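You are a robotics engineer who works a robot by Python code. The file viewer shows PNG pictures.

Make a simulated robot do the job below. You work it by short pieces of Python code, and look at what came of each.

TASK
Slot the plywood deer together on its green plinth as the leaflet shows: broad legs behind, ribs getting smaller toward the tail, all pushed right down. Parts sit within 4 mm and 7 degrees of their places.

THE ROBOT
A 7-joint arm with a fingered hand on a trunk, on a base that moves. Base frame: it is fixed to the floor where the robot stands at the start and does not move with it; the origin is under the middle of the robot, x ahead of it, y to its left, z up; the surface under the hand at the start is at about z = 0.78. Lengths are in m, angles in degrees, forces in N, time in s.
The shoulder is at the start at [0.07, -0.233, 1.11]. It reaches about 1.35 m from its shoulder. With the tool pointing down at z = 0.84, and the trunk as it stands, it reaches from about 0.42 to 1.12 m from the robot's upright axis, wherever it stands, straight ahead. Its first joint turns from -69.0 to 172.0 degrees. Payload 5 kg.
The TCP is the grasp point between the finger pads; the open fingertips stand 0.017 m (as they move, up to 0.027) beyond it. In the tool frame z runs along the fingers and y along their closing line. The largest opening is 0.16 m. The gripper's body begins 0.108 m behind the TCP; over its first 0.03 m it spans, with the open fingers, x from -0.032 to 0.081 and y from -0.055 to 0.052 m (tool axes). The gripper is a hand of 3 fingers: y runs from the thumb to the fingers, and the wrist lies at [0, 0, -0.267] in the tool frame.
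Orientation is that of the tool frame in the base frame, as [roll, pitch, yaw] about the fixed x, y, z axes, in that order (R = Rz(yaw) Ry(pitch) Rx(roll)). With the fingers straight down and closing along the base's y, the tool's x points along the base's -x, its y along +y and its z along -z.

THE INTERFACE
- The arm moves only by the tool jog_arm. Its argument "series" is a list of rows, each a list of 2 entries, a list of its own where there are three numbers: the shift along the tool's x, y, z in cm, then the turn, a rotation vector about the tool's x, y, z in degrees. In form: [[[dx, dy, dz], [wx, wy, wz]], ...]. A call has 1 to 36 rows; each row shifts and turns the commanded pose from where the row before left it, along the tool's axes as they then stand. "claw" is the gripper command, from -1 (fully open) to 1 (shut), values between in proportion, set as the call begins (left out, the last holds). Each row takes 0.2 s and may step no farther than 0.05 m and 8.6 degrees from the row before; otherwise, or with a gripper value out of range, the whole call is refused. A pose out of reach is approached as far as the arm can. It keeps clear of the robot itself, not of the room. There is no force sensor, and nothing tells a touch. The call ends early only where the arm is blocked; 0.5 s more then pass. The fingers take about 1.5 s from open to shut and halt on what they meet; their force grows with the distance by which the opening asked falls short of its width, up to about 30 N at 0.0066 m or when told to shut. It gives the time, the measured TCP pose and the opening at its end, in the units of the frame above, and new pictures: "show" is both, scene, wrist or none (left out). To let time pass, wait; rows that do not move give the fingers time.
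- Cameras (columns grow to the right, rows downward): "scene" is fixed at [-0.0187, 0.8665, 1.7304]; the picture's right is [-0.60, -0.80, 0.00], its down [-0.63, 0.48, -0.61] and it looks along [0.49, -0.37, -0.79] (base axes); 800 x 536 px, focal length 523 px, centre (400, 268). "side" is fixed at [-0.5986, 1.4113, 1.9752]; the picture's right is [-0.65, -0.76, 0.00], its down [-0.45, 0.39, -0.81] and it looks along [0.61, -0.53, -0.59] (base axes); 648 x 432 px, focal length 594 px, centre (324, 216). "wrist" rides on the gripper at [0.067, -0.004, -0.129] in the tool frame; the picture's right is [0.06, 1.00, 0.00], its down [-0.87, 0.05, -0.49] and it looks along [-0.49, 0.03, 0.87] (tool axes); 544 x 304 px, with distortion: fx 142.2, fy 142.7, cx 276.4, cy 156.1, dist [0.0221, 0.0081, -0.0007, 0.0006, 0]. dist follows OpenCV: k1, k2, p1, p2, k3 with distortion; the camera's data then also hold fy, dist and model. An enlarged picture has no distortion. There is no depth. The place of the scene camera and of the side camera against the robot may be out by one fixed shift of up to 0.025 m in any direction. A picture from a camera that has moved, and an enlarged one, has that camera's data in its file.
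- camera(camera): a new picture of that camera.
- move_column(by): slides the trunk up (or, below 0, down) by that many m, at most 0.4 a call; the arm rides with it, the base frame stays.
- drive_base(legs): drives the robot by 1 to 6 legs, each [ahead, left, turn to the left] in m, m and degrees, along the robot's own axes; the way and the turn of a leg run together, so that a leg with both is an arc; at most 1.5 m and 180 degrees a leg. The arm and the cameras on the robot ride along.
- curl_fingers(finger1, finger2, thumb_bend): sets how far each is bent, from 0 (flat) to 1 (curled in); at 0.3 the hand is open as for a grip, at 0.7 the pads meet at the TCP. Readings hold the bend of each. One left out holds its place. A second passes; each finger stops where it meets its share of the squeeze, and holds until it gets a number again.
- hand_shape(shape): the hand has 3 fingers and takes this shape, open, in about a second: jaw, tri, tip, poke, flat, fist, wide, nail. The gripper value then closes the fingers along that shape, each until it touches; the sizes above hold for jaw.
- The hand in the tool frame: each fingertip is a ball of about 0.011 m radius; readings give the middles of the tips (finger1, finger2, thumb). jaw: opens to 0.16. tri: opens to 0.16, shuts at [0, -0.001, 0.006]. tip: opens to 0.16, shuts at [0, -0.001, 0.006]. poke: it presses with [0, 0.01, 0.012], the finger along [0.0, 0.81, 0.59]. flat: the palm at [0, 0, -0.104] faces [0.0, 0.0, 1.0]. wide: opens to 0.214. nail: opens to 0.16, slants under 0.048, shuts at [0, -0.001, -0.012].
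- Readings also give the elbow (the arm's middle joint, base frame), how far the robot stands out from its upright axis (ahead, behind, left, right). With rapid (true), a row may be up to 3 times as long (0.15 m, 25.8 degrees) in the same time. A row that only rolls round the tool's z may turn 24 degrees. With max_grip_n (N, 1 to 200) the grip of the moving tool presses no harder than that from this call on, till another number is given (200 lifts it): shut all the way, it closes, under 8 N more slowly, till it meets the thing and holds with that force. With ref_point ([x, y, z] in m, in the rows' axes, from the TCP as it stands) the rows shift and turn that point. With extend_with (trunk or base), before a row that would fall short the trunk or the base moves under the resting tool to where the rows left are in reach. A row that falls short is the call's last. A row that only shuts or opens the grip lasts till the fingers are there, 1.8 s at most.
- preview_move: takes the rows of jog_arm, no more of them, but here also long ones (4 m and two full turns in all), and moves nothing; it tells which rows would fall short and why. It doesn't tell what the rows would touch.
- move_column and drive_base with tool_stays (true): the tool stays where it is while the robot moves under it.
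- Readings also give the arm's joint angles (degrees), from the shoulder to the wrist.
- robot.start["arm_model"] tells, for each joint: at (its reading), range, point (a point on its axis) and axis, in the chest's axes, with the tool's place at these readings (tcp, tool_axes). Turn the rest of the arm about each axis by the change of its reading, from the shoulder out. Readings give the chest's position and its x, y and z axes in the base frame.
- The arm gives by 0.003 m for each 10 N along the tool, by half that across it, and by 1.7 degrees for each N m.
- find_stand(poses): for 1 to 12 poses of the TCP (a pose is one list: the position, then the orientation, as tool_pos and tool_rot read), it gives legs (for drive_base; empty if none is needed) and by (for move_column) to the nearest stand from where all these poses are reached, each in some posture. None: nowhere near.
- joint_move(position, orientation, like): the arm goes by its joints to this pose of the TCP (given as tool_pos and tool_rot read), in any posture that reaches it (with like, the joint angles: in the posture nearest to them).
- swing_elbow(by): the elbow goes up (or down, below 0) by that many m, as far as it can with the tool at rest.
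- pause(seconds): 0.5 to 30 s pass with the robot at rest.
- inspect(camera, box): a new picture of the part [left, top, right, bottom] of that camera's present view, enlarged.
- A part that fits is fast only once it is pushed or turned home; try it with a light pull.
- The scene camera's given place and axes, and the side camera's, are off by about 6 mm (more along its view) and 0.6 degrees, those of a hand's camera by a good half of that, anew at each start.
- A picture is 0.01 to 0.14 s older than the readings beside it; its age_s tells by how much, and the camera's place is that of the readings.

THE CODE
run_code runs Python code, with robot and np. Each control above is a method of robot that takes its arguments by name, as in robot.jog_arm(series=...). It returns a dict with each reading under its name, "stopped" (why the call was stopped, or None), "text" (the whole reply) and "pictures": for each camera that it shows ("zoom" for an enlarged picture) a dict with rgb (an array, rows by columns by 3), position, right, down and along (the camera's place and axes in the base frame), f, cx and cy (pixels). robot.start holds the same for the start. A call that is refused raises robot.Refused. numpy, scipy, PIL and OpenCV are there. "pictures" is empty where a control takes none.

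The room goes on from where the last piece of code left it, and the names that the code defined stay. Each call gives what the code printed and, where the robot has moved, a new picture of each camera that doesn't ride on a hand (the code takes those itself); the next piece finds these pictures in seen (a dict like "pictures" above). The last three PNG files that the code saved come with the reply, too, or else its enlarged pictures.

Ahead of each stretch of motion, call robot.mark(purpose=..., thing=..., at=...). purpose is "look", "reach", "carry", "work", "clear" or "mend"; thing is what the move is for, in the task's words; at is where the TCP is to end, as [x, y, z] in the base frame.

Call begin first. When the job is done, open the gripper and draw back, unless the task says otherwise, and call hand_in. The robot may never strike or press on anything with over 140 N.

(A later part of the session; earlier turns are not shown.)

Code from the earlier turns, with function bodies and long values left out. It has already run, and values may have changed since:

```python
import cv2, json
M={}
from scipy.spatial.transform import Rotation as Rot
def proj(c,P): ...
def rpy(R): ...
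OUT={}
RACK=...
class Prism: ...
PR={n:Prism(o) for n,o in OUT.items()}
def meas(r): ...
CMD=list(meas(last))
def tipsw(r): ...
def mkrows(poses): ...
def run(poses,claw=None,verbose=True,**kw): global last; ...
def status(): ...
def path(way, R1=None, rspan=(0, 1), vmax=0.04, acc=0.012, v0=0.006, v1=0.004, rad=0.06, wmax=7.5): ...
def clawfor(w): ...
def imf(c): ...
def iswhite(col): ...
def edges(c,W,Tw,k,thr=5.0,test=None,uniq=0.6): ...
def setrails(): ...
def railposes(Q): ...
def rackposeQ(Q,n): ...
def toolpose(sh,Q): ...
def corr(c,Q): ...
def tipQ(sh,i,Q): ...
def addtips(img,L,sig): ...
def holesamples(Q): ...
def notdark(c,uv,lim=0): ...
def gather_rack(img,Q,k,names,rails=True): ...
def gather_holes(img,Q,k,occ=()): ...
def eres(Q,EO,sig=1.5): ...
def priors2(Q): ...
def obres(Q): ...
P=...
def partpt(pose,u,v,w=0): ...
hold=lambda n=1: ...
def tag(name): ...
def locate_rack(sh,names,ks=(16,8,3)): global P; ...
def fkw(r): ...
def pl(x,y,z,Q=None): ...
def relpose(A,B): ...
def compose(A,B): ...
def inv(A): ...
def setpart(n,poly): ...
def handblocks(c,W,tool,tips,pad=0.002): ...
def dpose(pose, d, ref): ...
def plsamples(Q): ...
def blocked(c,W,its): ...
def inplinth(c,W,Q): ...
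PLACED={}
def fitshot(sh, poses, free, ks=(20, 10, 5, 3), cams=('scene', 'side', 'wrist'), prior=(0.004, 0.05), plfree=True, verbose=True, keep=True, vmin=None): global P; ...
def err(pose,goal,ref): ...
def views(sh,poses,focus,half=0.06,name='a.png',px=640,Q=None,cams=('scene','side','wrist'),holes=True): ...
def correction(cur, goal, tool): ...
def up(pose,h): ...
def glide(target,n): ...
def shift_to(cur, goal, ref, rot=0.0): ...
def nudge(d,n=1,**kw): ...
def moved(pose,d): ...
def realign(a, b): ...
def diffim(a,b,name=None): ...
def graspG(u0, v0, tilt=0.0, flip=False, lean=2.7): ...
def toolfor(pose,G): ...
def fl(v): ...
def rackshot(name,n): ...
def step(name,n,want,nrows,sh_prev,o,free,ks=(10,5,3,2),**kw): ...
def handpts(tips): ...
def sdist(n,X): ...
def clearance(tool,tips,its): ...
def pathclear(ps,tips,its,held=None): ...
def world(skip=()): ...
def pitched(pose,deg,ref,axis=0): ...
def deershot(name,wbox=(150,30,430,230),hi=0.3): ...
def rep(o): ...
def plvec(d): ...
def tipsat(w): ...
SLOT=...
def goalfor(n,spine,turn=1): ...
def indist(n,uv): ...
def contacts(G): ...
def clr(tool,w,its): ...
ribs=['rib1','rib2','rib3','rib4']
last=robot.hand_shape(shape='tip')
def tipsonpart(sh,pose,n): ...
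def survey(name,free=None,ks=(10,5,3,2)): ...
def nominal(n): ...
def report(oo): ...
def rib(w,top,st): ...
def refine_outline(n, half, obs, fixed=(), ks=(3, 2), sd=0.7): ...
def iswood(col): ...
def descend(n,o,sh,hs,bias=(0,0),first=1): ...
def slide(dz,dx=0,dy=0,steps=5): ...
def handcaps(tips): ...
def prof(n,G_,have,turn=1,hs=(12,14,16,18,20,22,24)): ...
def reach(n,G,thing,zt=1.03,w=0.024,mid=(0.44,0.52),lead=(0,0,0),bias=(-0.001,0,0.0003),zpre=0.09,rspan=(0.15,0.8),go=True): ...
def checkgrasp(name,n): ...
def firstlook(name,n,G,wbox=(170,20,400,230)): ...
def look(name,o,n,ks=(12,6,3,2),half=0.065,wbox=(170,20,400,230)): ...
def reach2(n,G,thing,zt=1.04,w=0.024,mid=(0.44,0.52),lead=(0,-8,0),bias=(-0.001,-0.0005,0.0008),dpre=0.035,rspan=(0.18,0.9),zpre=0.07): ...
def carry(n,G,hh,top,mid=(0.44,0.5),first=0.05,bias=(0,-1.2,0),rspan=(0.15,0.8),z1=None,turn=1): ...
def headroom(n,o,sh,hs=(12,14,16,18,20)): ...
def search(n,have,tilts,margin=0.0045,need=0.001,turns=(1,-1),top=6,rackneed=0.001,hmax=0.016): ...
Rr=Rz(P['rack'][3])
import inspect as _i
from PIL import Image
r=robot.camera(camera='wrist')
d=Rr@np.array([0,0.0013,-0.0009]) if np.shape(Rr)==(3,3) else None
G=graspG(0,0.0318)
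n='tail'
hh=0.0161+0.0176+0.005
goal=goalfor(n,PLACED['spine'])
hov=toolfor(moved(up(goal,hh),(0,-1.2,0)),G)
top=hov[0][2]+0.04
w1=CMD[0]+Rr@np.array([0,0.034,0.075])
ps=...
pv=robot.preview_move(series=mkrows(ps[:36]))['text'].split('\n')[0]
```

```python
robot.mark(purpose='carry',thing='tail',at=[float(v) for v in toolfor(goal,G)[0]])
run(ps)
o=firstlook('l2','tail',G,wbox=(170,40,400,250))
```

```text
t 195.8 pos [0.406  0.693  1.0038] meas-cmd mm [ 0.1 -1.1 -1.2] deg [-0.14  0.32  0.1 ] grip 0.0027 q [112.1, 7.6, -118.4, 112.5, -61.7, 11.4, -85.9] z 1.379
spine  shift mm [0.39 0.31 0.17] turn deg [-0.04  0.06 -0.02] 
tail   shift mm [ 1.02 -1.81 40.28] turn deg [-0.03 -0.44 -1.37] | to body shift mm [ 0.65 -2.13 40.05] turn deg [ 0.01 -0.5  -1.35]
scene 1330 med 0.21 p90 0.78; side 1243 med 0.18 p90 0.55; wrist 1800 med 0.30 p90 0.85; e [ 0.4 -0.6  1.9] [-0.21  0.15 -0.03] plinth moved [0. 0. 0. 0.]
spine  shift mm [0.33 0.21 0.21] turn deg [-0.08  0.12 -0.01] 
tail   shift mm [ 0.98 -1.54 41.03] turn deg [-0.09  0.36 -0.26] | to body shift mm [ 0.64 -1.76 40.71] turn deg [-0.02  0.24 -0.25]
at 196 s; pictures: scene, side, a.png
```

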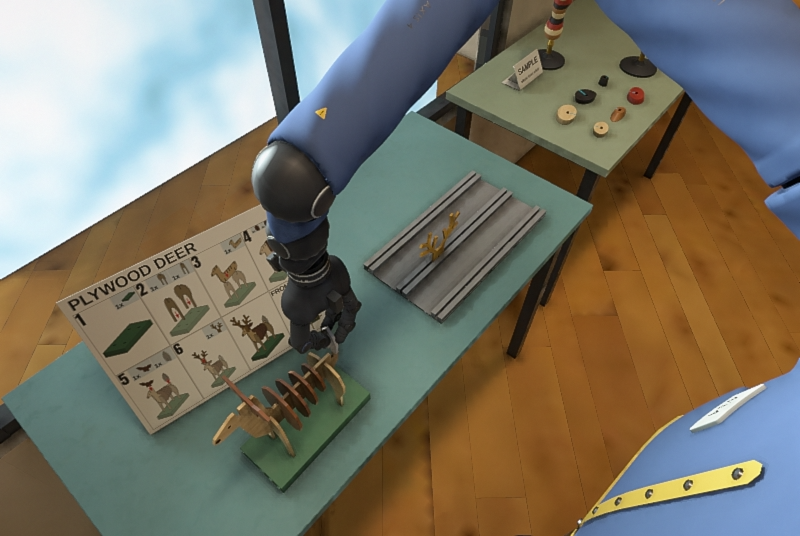

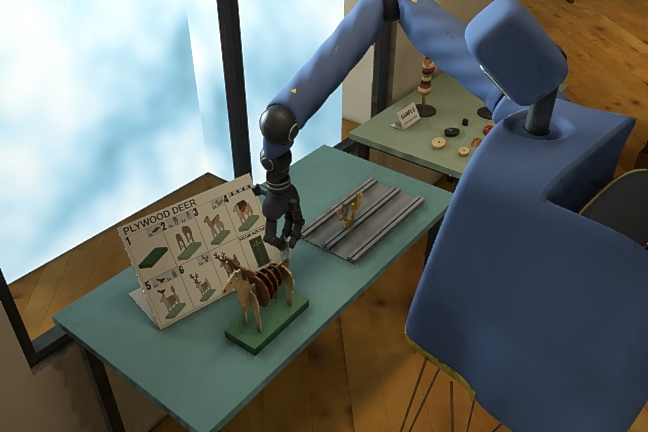

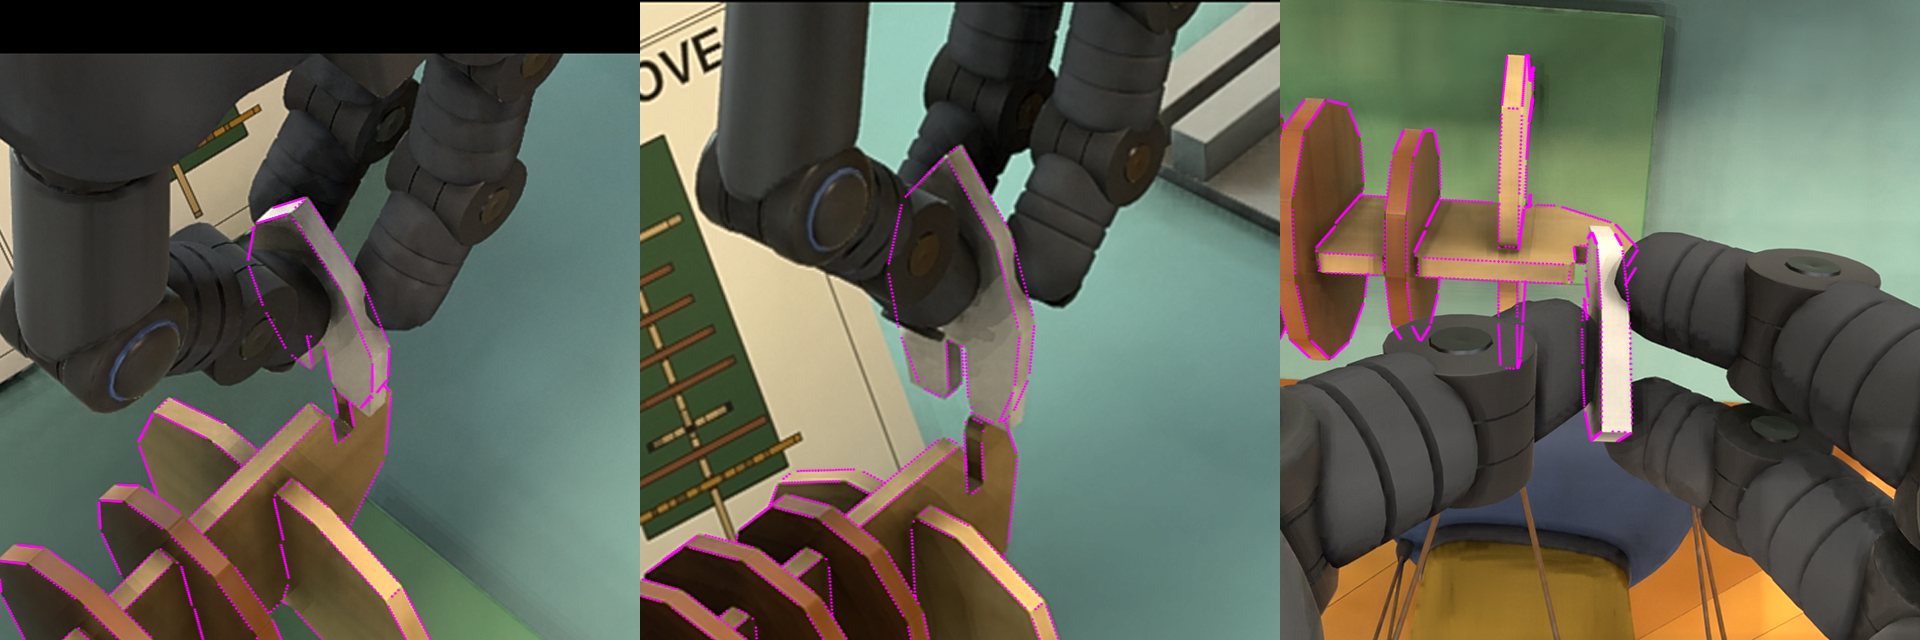

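```python
views('l2',o,o['tail'][0]+[0,0,0.005],0.03,'a.png',holes=False)
views('l2',{},o['tail'][0]+[0,0,0.005],0.03,'b.png',holes=False)
```

```text
at 196 s; pictures: a.png, b.png
```

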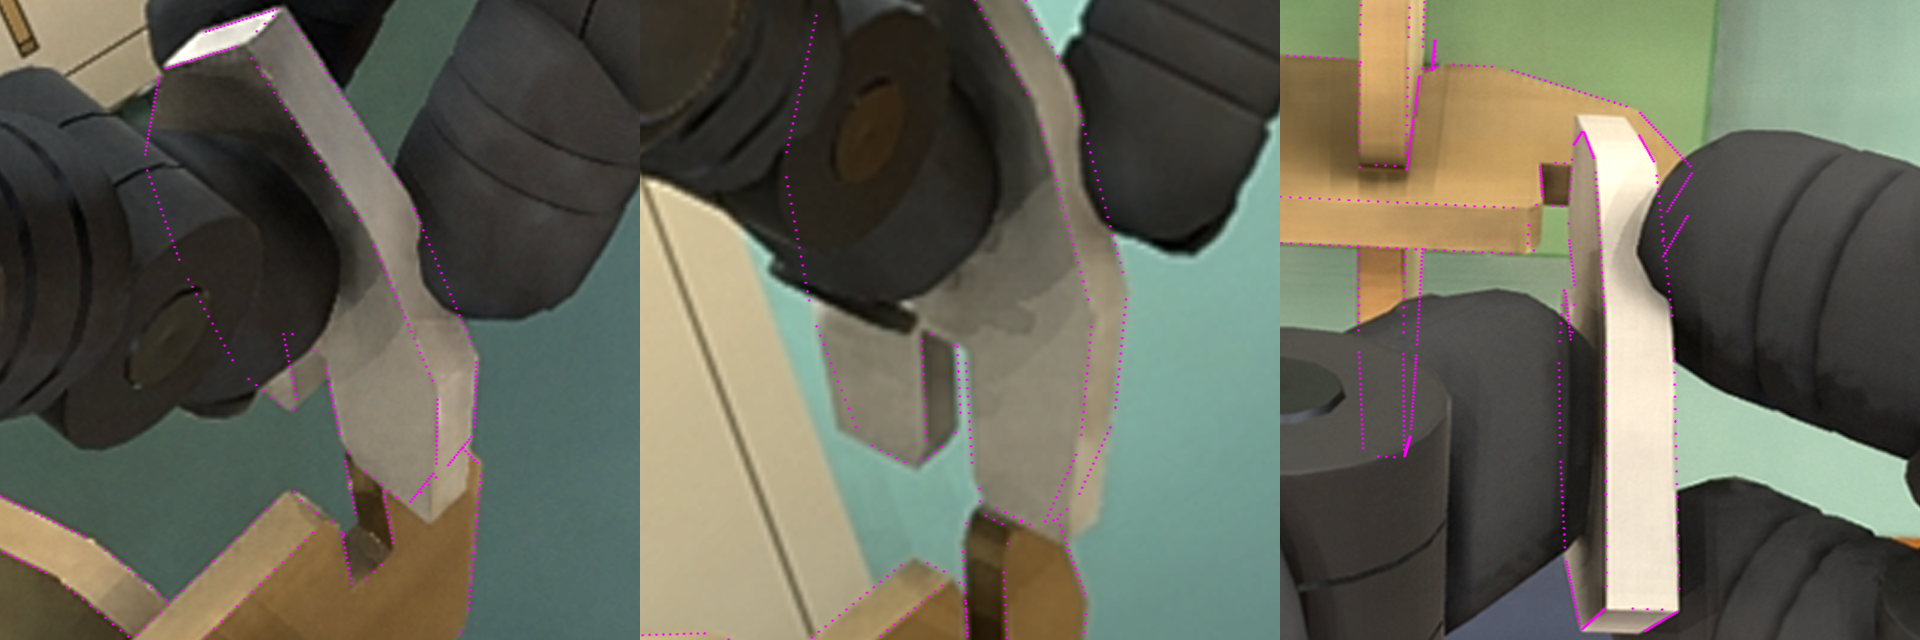

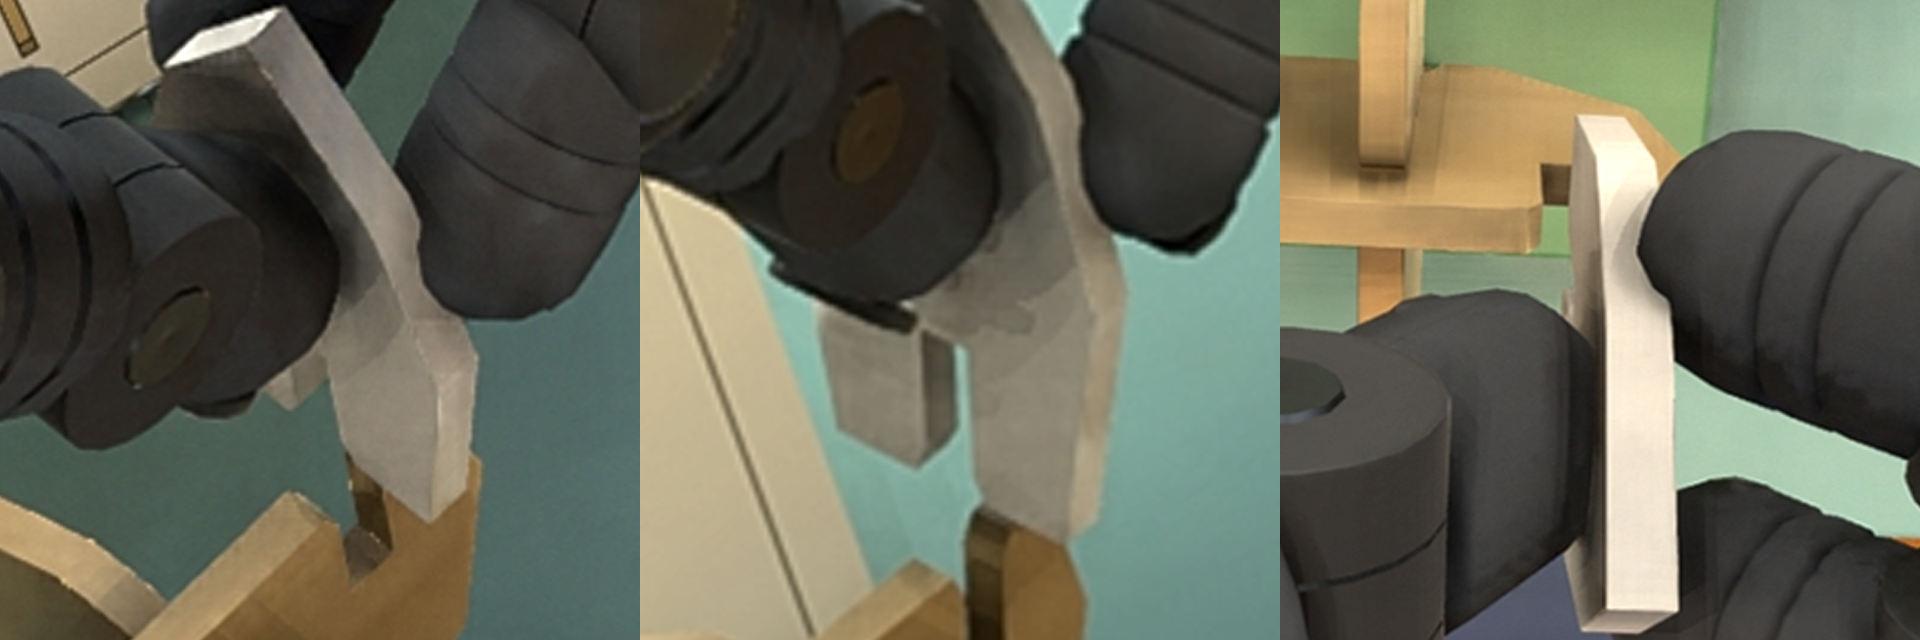

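```python
def backp(sh,cam,px,py,focus,half,pose,yface):
    c=corr(M[sh+'_'+cam],P); uv=proj(c,focus)[0]; h=c['f']*half/np.linalg.norm(c['position']-focus)
    box=np.array([uv[0]-h,uv[1]-h]).astype(int); s=640/int(2*h)
    u=box[0]+(px+0.5)/s-0.5; v=box[1]+(py+0.5)/s-0.5
    from scipy.optimize import least_squares
    f=lambda x:proj(c,pose[0]+pose[1]@np.array([x[0],yface,x[1]]))[0]-[u,v]
    return np.round(least_squares(f,[0,0],x_scale=0.001).x*1000,1)
foc=o['tail'][0]+[0,0,0.005]; t2=PR['tail'].t/2; print(t2)
yf=t2*np.sign((o['tail'][1].T@(corr(M['l2_scene'],P)['position']-o['tail'][0]))[1])
for pt in [(430,520),(436,395),(402,318),(249,50),(348,455),(290,408)]: print('scene',pt,backp('l2','scene',*pt,foc,0.03,o['tail'],yf))
for pt in [(1068,545),(1079,445),(1092,320),(982,503),(917,467),(838,430),(817,320)]: print('side',pt,backp('l2','side',pt[0]-640,pt[1],foc,0.03,o['tail'],yf))
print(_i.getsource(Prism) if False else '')
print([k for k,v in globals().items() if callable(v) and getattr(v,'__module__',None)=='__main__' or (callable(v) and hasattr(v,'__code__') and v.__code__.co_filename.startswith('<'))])
```

```text
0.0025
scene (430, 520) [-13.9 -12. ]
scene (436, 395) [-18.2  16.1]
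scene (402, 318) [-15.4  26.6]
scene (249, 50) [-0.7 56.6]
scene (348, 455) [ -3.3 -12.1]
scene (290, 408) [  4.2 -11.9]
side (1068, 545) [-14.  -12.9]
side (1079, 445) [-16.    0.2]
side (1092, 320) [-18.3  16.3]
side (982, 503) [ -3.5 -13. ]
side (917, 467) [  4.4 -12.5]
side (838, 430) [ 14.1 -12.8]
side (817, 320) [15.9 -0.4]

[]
at 196 s; pictures: none, as the robot has not moved
```

```python
pl_=OUT['tail'].copy(); pl_[4]=[14,-12.8]; pl_[12]=[-14,-12.8]; pl_[5]=[16.1,0]; pl_[11]=[-16.1,0]; setpart('tail',pl_)
o,_=fitshot('l2',o,['tail','spine','legH'],plfree=False,ks=(6,4,3,2)); report({k:o[k] for k in ('spine','tail')})
views('l2',o,o['tail'][0]+[0,0,0.005],0.03,'a.png',holes=False)
headroom('tail',o,'l2',hs=(2,4,5,6,8))
```

```text
scene 1356 med 0.21 p90 0.74; side 1265 med 0.17 p90 0.53; wrist 1824 med 0.29 p90 0.85; e [ 0.4 -0.6  1.9] [-0.2   0.16 -0.04] plinth moved [0. 0. 0. 0.]
spine  shift mm [0.33 0.21 0.21] turn deg [-0.08  0.12 -0.01] 
tail   shift mm [ 1.   -1.56 40.96] turn deg [-0.1   0.29 -0.31] | to body shift mm [ 0.67 -1.79 40.65] turn deg [-0.02  0.16 -0.3 ]
 h 2 [{'legH': 4.4, 'spine': -2.5}, {'legH': 2.8, 'spine': -2.5}]
 h 4 [{'legH': 6.4, 'spine': -1.1}, {'legH': 4.8, 'spine': -2.5}]
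 h 5 [{'legH': 7.4, 'spine': -0.1}, {'legH': 5.8, 'spine': -1.6}]
 h 6 [{'spine': 0.9}, {'legH': 6.8, 'spine': -0.6}]
 h 8 [{'spine': 2.9}, {'spine': 1.4}]
at 196 s; pictures: a.png
```

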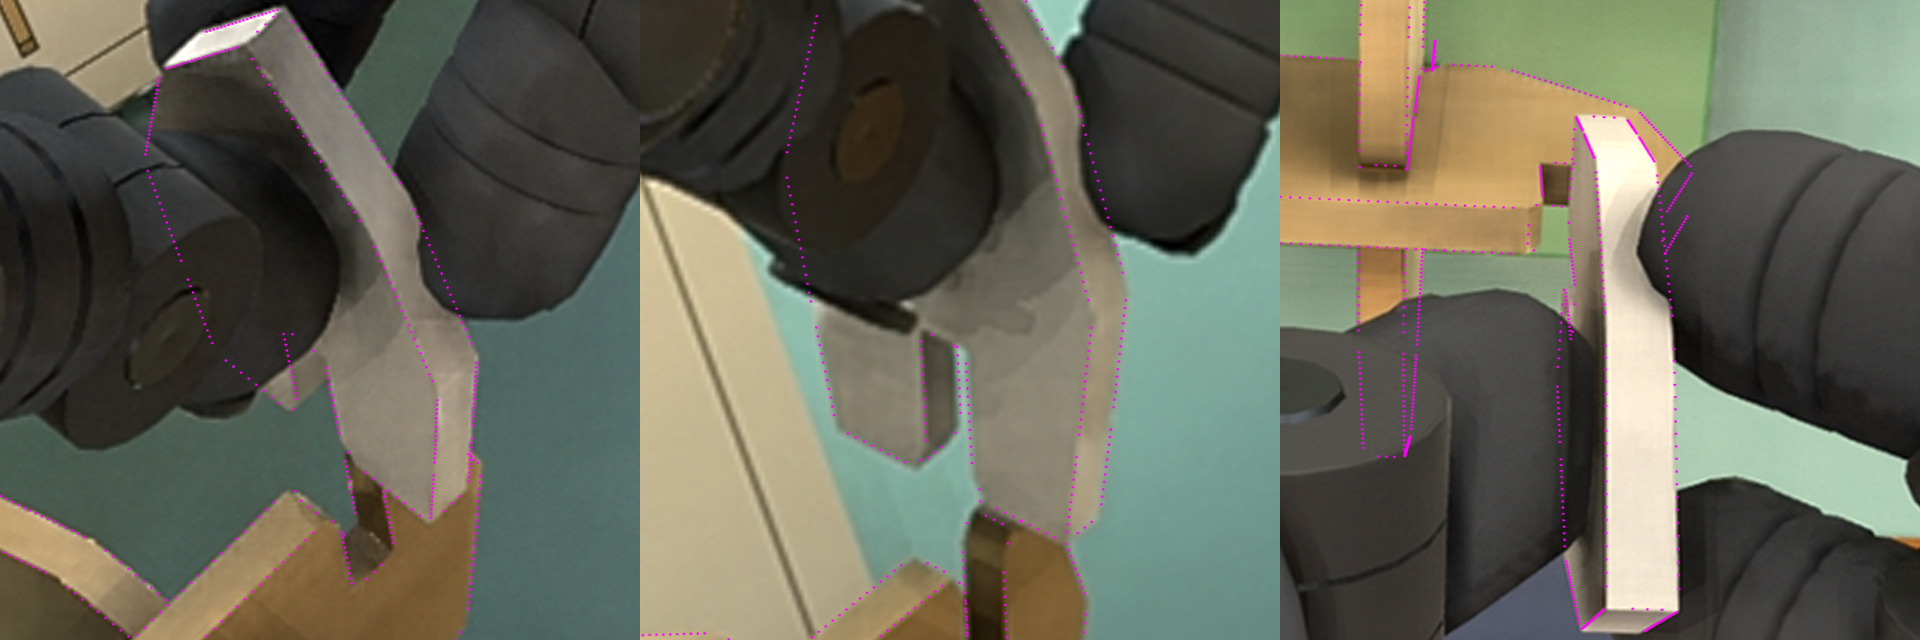

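```python
o=descend('tail',o,'l2',[36.5,33,29,24,20.5,19.5],first=1)
o=look('l3',o,'tail',wbox=(170,40,400,250),half=0.04)
```

```text
t 197.3 pos [0.4043 0.6941 0.9822] meas-cmd mm [-0.4 -1.5 -1.6] deg [0.28 0.18 0.19] grip 0.0027 q [110.4, 7.2, -119.1, 112.3, -60.9, 9.2, -86.3] z 1.379
scene 2927 med 0.24 p90 0.54; side 2704 med 0.17 p90 0.51; wrist 1537 med 0.32 p90 0.81; e [-0.3 -0.   2.1] [-0.09  0.1  -0.04] plinth moved [0. 0. 0. 0.]
spine  shift mm [0.37 0.1  0.19] turn deg [-0.07  0.08 -0.  ] 
tail   shift mm [ 0.48  1.54 19.06] turn deg [ 0.34 -0.31  0.06] | to body shift mm [ 0.11  1.43 18.77] turn deg [ 0.41 -0.39  0.06]
hand clearance mm {'spine': 14.3}
at 197 s; pictures: scene, side, a.png
```

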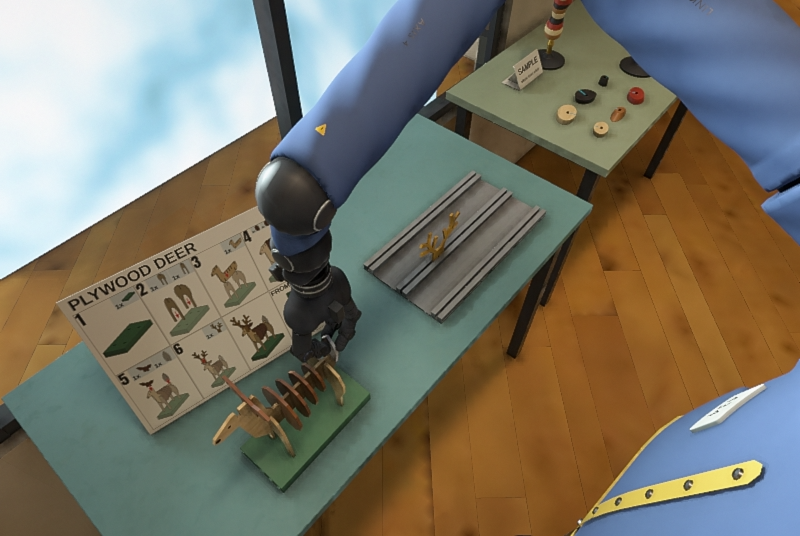

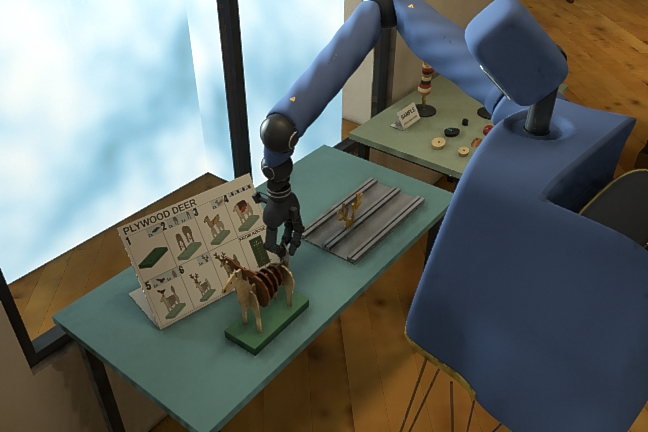

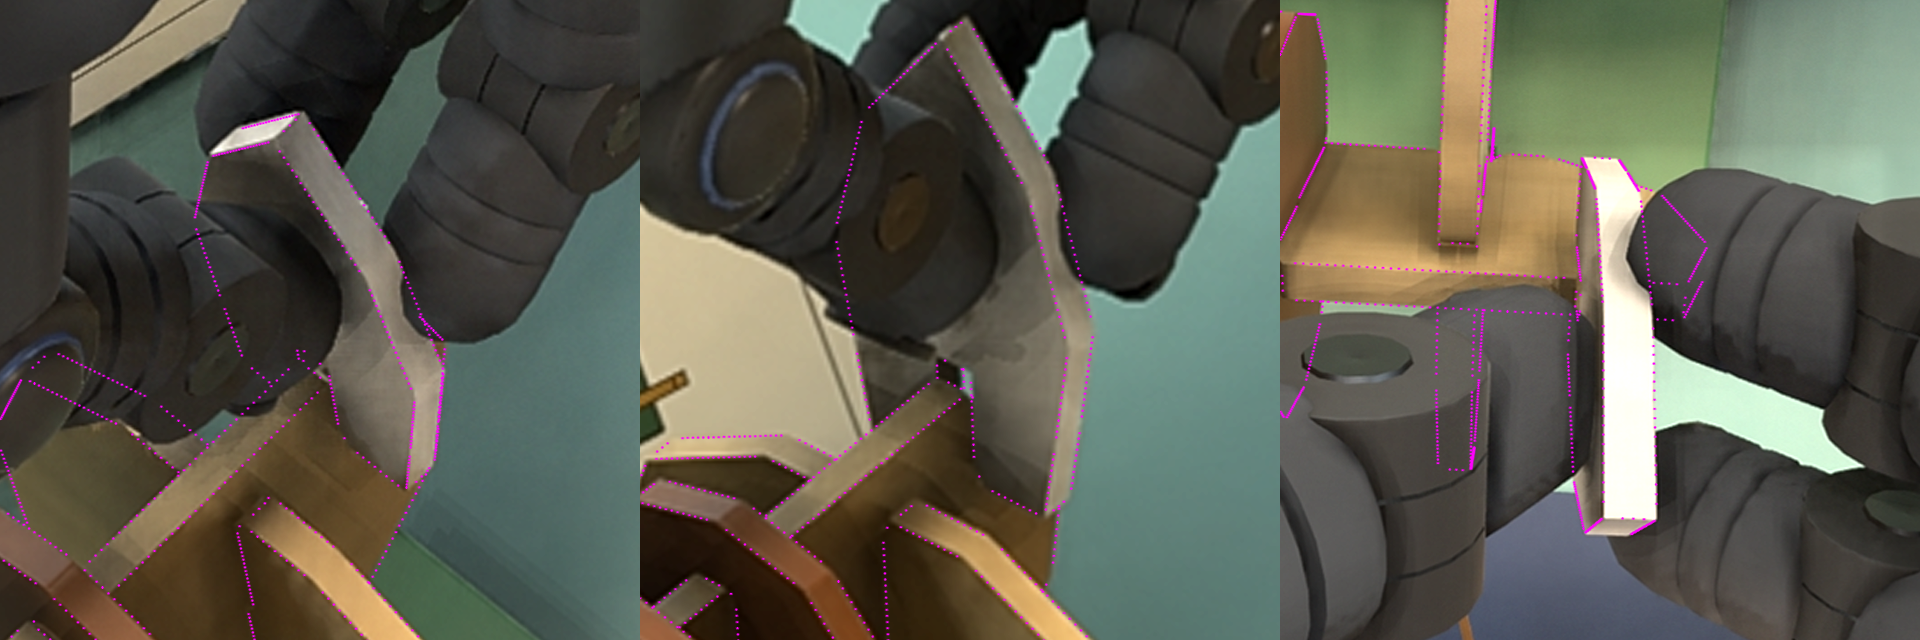

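```python
c0=CMD[0].copy()
run([(c0+plvec(d),CMD[1]) for d in ([0,-1.2,-0.8],[0,-1.2,-3.2],[0,-1.2,-6.5],[0,-1.2,-9.8],[0,-1.2,-12.0])])
o['tail']=moved(o['tail'],[0,-1.2,-12])
o=look('l4',o,'tail',wbox=(170,40,400,250),half=0.04)
```

```text
t 198.6 pos [0.4047 0.6929 0.9709] meas-cmd mm [-0.3 -1.6 -0.9] deg [0.28 0.18 0.19] grip 0.0027 q [109.5, 7.1, -119.6, 112.0, -60.6, 8.3, -86.5] z 1.379
scene 2870 med 0.23 p90 0.55; side 2702 med 0.17 p90 0.52; wrist 1358 med 0.30 p90 0.88; e [ 1.  -0.3  0.8] [-0.15  0.12 -0.03] plinth moved [0. 0. 0. 0.]
spine  shift mm [0.32 0.37 0.29] turn deg [-0.06  0.08  0.01] 
tail   shift mm [0.22 0.63 7.88] turn deg [ 0.42 -0.34 -0.18] | to body shift mm [-0.13  0.25  7.51] turn deg [ 0.48 -0.43 -0.2 ]
hand clearance mm {'legH': 9.3, 'spine': 1.7}
at 199 s; pictures: scene, side, a.png
```

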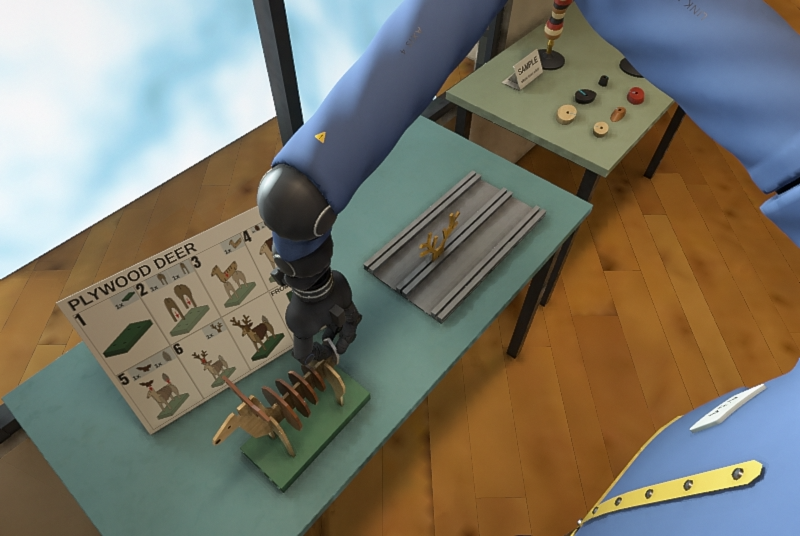

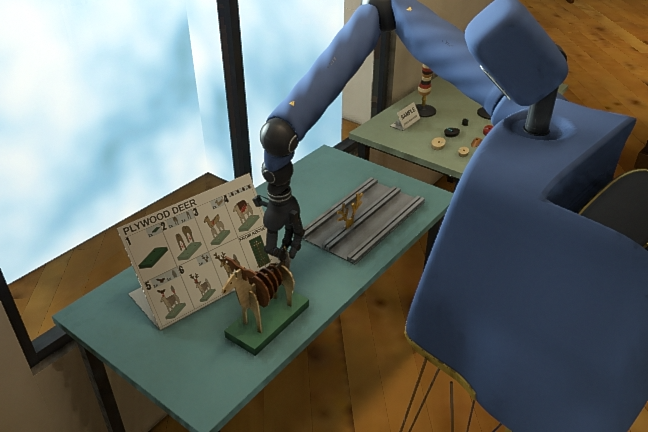

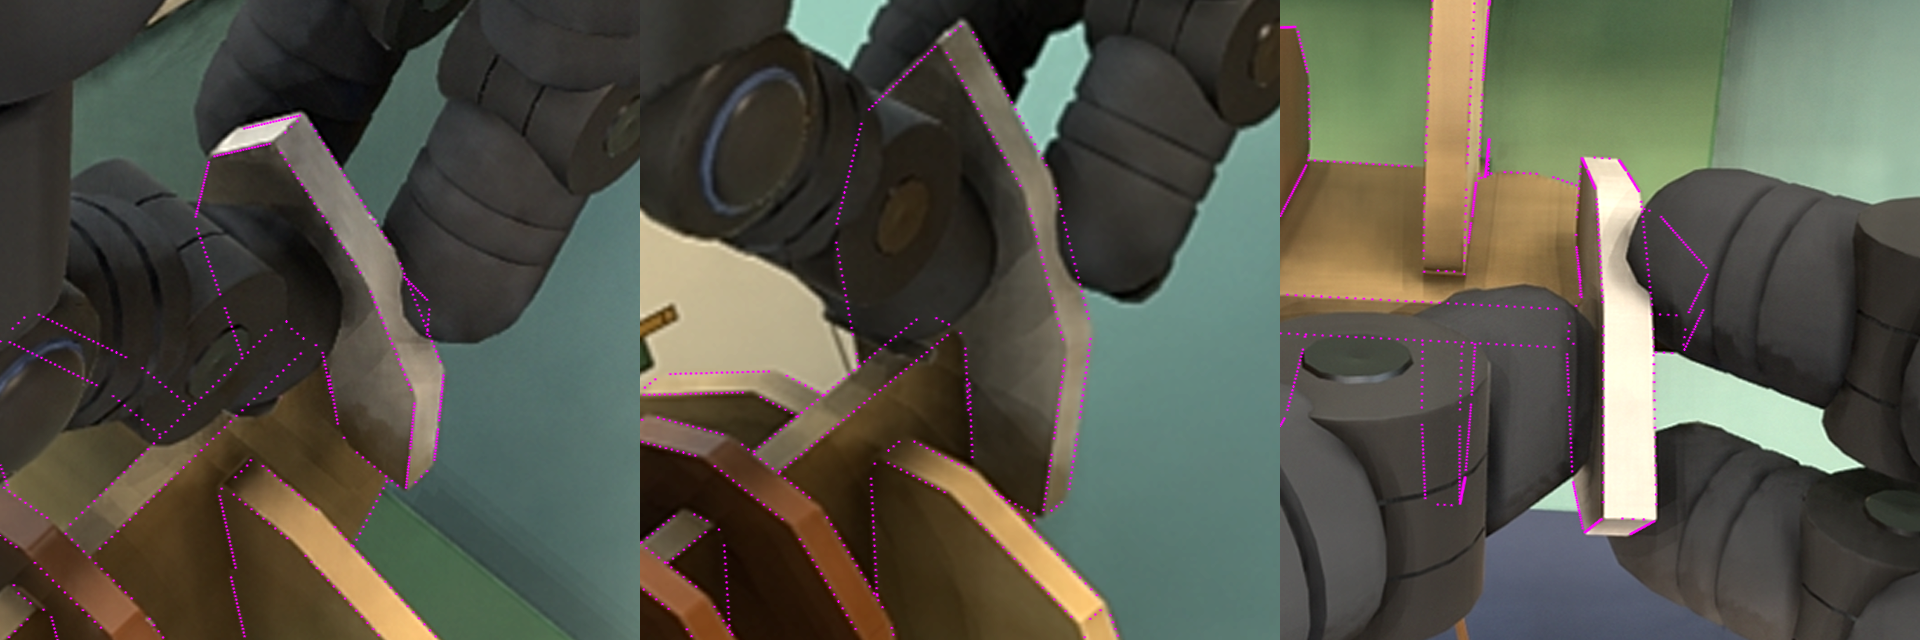

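```python
robot.mark(purpose='clear',thing='tail',at=[float(v) for v in CMD[0]])
run(hold(),claw=clawfor(0.012))
o['tail']=goalfor('tail',o['spine'])
o=look('l5',o,'tail',wbox=(170,40,400,250),half=0.04,ks=(16,10,6,3,2))
```

```text
t 199.9 pos [0.4046 0.693  0.9711] meas-cmd mm [-0.4 -1.5 -0.7] deg [0.28 0.18 0.19] grip 0.0115 q [109.5, 7.1, -119.6, 112.0, -60.6, 8.3, -86.5] z 1.379
scene 2866 med 0.24 p90 0.53; side 2717 med 0.17 p90 0.52; wrist 1354 med 0.30 p90 0.80; e [ 1.4 -0.6  0.1] [-0.15  0.14 -0.05] plinth moved [0. 0. 0. 0.]
spine  shift mm [0.36 0.18 0.22] turn deg [-0.07  0.09  0.01] 
tail   shift mm [0.29 0.27 0.34] turn deg [-0.18  0.08  0.02] | to body shift mm [-0.1   0.08  0.02] turn deg [-0.12 -0.02  0.01]
hand clearance mm {'legH': 6.8, 'spine': -0.6, 'rib4': 15.3}
at 200 s; pictures: scene, side, a.png
```

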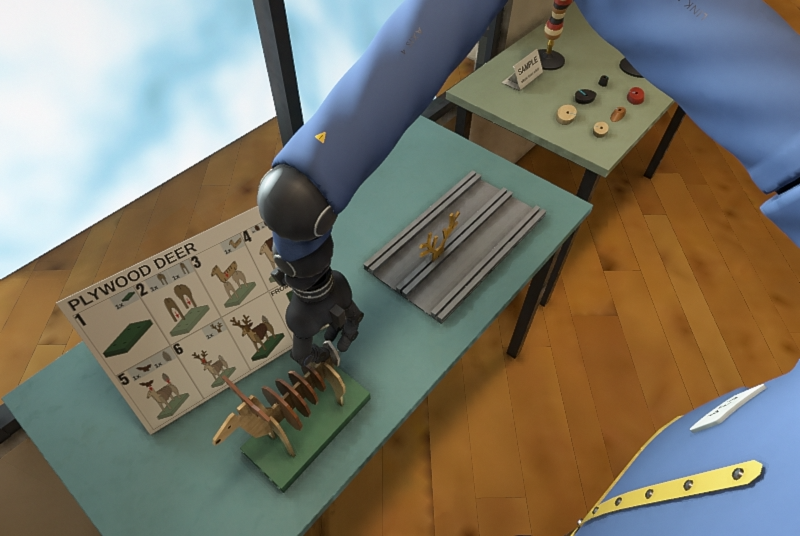

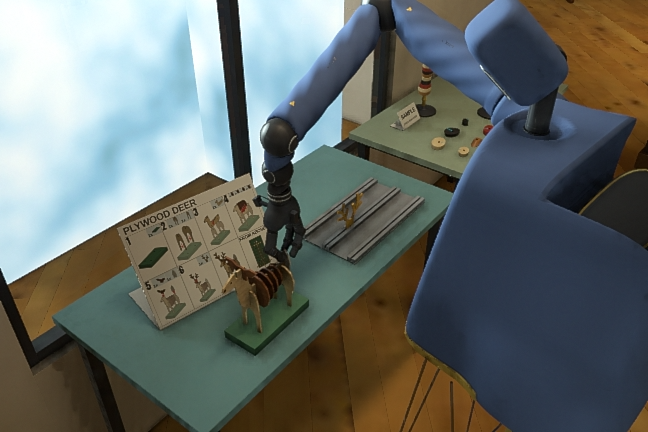

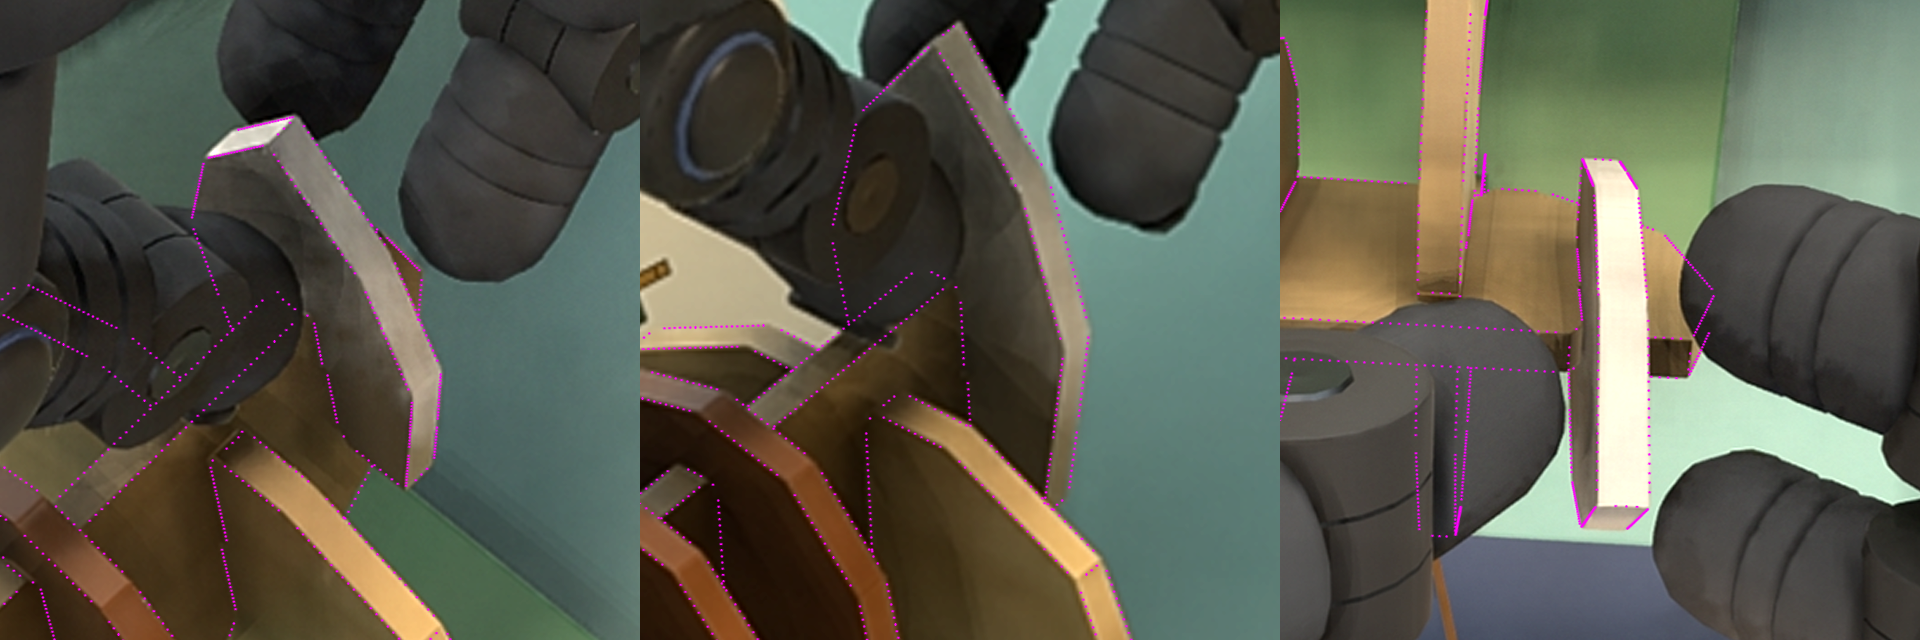

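```python
PLACED.update(o)
print(np.round(OUT['antl'],1).tolist())
have=ribs+['ears','tail']
for Gc in [(0.035,0.061,10),(-0.034,0.061,-10),(0.035,0.059,0),(-0.035,0.059,0),(0,0.02,0)]:
    print(Gc); prof('antl',graspG(*Gc),have,hs=(0,10))
# draw the outline with contacts
im=np.full((800,1000,3),255,np.uint8); f=lambda u,v:(int(500+u*5),int(680-v*5))
cv2.polylines(im,[np.array([f(*p) for p in OUT['antl']])],True,(0,0,0),1)
for Gc,col in [((0.035,0.061,10),(255,0,0)),((-0.035,0.059,0),(0,0,255))]:
    for c in contacts(graspG(*Gc)):
        c=np.array(c)*1000; cv2.circle(im,f(c[0],c[-1]),20,col,1)
Image.fromarray(im).save('b.png')
```

```text
[[0.0, 4.6], [2.7, 4.6], [2.8, -10.2], [4.3, -12.8], [20.0, -12.8], [19.9, 29.6], [29.7, 42.0], [32.2, 47.0], [67.6, 60.3], [64.5, 68.1], [38.2, 58.5], [45.6, 75.9], [70.0, 91.6], [65.3, 99.0], [45.4, 86.1], [41.7, 112.0], [33.2, 110.6], [37.5, 79.3], [26.7, 54.3], [18.9, 82.2], [10.7, 79.9], [20.2, 44.7], [8.5, 28.5], [0.0, 28.6], [-8.5, 28.5], [-20.2, 44.7], [-10.7, 79.9], [-18.9, 82.2], [-26.7, 54.3], [-37.5, 79.3], [-33.2, 110.6], [-41.7, 112.0], [-45.4, 86.1], [-65.3, 99.0], [-70.0, 91.6], [-45.6, 75.9], [-38.2, 58.5], [-64.5, 68.1], [-67.6, 60.3], [-32.2, 47.0], [-29.7, 42.0], [-19.9, 29.6], [-20.0, -12.8], [-4.3, -12.8], [-2.8, -10.2], [-2.7, 4.6]]
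(0.035, 0.061, 10)
antl margins [4.3 4.1 4.2]
 h 0 [{}, {}]
 h 10 [{}, {}]
(-0.034, 0.061, -10)
antl margins [3.9 4.1 4. ]
 h 0 [{}, {}]
 h 10 [{}, {}]
(0.035, 0.059, 0)
antl margins [4.  3.5 3.5]
 h 0 [{}, {}]
 h 10 [{}, {}]
(-0.035, 0.059, 0)
antl margins [3.5 4.  3.5]
 h 0 [{}, {}]
 h 10 [{}, {}]
(0, 0.02, 0)
antl margins [5.  5.2 8.3]
 h 0 [{'spine': -11.8, 'ears': -8.4}, {'spine': -11.1, 'ears': -10.2}]
 h 10 [{'spine': -3.9, 'ears': -2.5}, {'spine': -2.3, 'ears': -5.5}]
at 200 s; pictures: b.png
```

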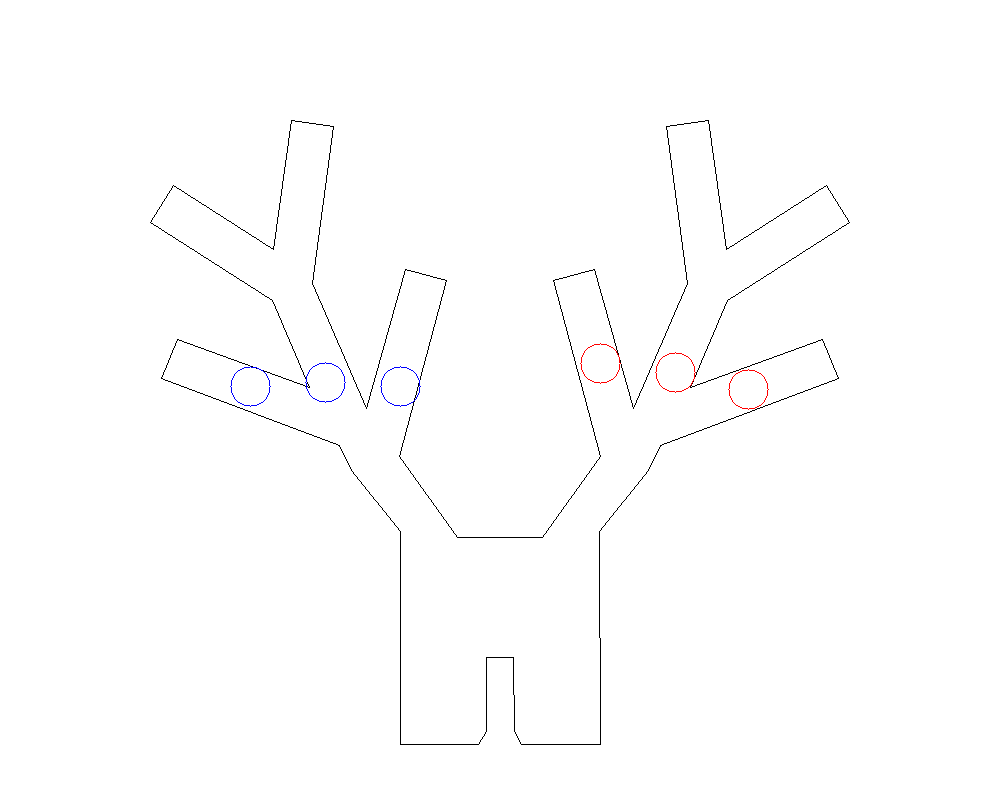

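```python
G=graspG(0.035,0.0595,0); n='antl'
tg=toolfor(rackposeQ(P,n),G); tp=tg[0]+np.array([-0.001,-0.0002,0.0003]); pre=tp+[0,0,0.085]
print(tp,CMD[0])
ps=path([np.r_[CMD[0][:2],1.045]+plvec([0,1,0]),np.r_[0.49,0.50,1.05],pre+np.array([0,0,0.05]),pre],tg[1],rspan=(0.2,0.9),rad=[0.025,0.15,0.04],acc=0.008,v1=0.008)
ps2=[(pre+(tp-pre)*f,tg[1]) for f in (0.06,0.19,0.38,0.59,0.78,0.91,0.98,1)]
print(len(ps),robot.preview_move(series=mkrows((ps+ps2)[:36]))['text'].split('\n')[0])
print(pathclear(ps,last['fingertips'],world())); 
sv=list(CMD); CMD[0],CMD[1]=ps[1]; print(pathclear(ps[2:],last['fingertips'],world())); CMD[0],CMD[1]=ps[-1]; print(pathclear(ps2,tipsat(0.026),world())); CMD[0],CMD[1]=sv
for p in ps: print(np.round(p[0],3),np.round(Rot.from_matrix(p[1]).as_euler('xyz',degrees=True),1))
```

```text
[0.5538 0.2877 0.8637] [0.405  0.6945 0.9718]
21 every row is in reach
{'legH': 9.7, 'spine': 2.3, 'rib4': 13.5, 'tail': 2.5, 'antl': 23.7, 'rail': 24.0}
{'legH': 24.0, 'spine': 24.0, 'rib4': 25.5, 'tail': 7.9, 'antl': 23.7, 'rail': 24.0}
{'antl': 10.1, 'rail': 24.0}
[0.405 0.695 0.981] [177.3  -0.1  13. ]
[0.405 0.695 0.998] [177.3  -0.1  13. ]
[0.405 0.695 1.022] [177.3  -0.1  13. ]
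[0.412 0.679 1.045] [177.3  -0.1  13. ]
[0.427 0.645 1.046] [177.3  -0.1  11.7]
[0.442 0.61  1.047] [177.3  -0.1   5.2]
[0.455 0.58  1.048] [177.3  -0.1  -1.9]
[0.466 0.554 1.047] [177.3  -0.1  -9.1]
[0.475 0.53  1.046] [177.3  -0.1 -16.2]
[0.484 0.507 1.044] [177.3  -0.1 -23.4]
[0.492 0.485 1.041] [177.3  -0.1 -30.5]
[0.5   0.463 1.038] [177.3  -0.1 -37.7]
[0.507 0.44  1.034] [177.3  -0.  -44.8]
[0.515 0.416 1.03 ] [177.3  -0.  -52. ]
[0.523 0.392 1.024] [177.3  -0.  -59.1]
[0.531 0.364 1.017] [177.3  -0.  -66.3]
[0.541 0.331 1.009] [177.3  -0.  -73.4]
[0.55  0.302 0.998] [177.3  -0.  -78.3]
[0.554 0.288 0.978] [177.3   0.  -78.4]
[0.554 0.288 0.96 ] [177.3   0.  -78.4]
[0.554 0.288 0.949] [177.3   0.  -78.4]
at 200 s; pictures: scene, side
```

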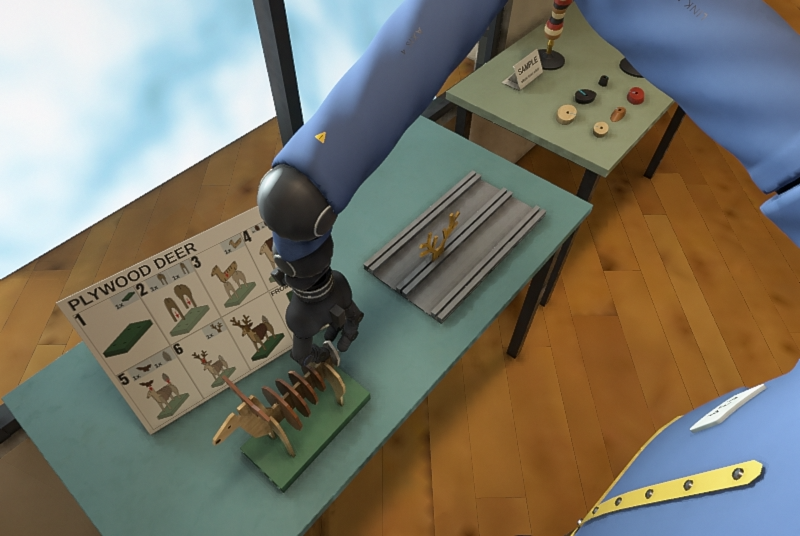

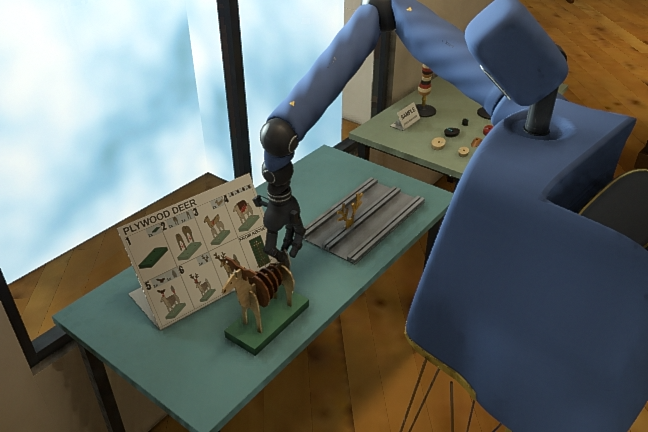

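```python
robot.mark(purpose='reach',thing='antlers',at=[float(v) for v in tp])
run(ps,verbose=False)
if not last['stopped']:
    run(ps2,claw=clawfor(0.026))
checkgrasp('m0','antl')
_=survey('d7')
```

```text
t 207.0 pos [0.5551 0.288  0.8625] meas-cmd mm [ 1.3  0.3 -1.2] deg [0.04 0.31 0.01] grip 0.0261 q [100.4, 44.0, -125.9, 100.9, -62.6, 4.1, -41.6] z 1.3795
m0 n 1535 med 0.31 e mm/deg [ 0.39 -0.64 -0.14] [-0.15  0.08 -0.06]
true-cmd [ 1.7 -0.3 -1.4]
tips in part frame mm [[50.5, -21.4, 58.9], [20.5, -20.9, 58.4], [35.4, 27.2, 57.5]] margins [3.9 4.  3.2]
scene 3136 med 0.23 p90 0.55; side 2896 med 0.15 p90 0.50; e [0. 0. 0.] [0. 0. 0.] plinth moved [0. 0. 0. 0.]
legH   shift mm [ 0.12  0.   -0.04] turn deg [ 0.04 -0.04  0.06] 
legF   shift mm [0.12 0.19 0.12] turn deg [ 0.01 -0.09  0.25] 
spine  shift mm [0.41 0.29 0.17] turn deg [-0.02  0.06  0.03] 
rib4   shift mm [ 0.6  -0.02  0.16] turn deg [-0.13  0.01 -0.73] | to body shift mm [ 0.18 -0.31 -0.03] turn deg [-0.12 -0.05 -0.76]
rib3   shift mm [0.37 0.33 0.44] turn deg [-0.09  0.19 -0.25] | to body shift mm [-0.05  0.04  0.27] turn deg [-0.08  0.14 -0.28]
rib2   shift mm [0.38 0.15 0.44] turn deg [-0.04  0.13  0.2 ] | to body shift mm [-0.02 -0.14  0.27] turn deg [-0.02  0.07  0.17]
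rib1   shift mm [0.49 0.26 0.26] turn deg [ 0.03  0.03 -0.01] | to body shift mm [ 0.1  -0.03  0.1 ] turn deg [ 0.04 -0.03 -0.04]
ears   shift mm [ 0.66 -0.06  0.53] turn deg [-0.06 -0.05 -0.8 ] | to body shift mm [ 0.21 -0.37  0.38] turn deg [-0.04 -0.11 -0.83]
tail   shift mm [0.42 0.25 0.05] turn deg [0.02 0.12 0.12] | to body shift mm [-0.03 -0.04 -0.14] turn deg [0.03 0.06 0.1 ]
at 207 s; pictures: scene, side, a.png
```

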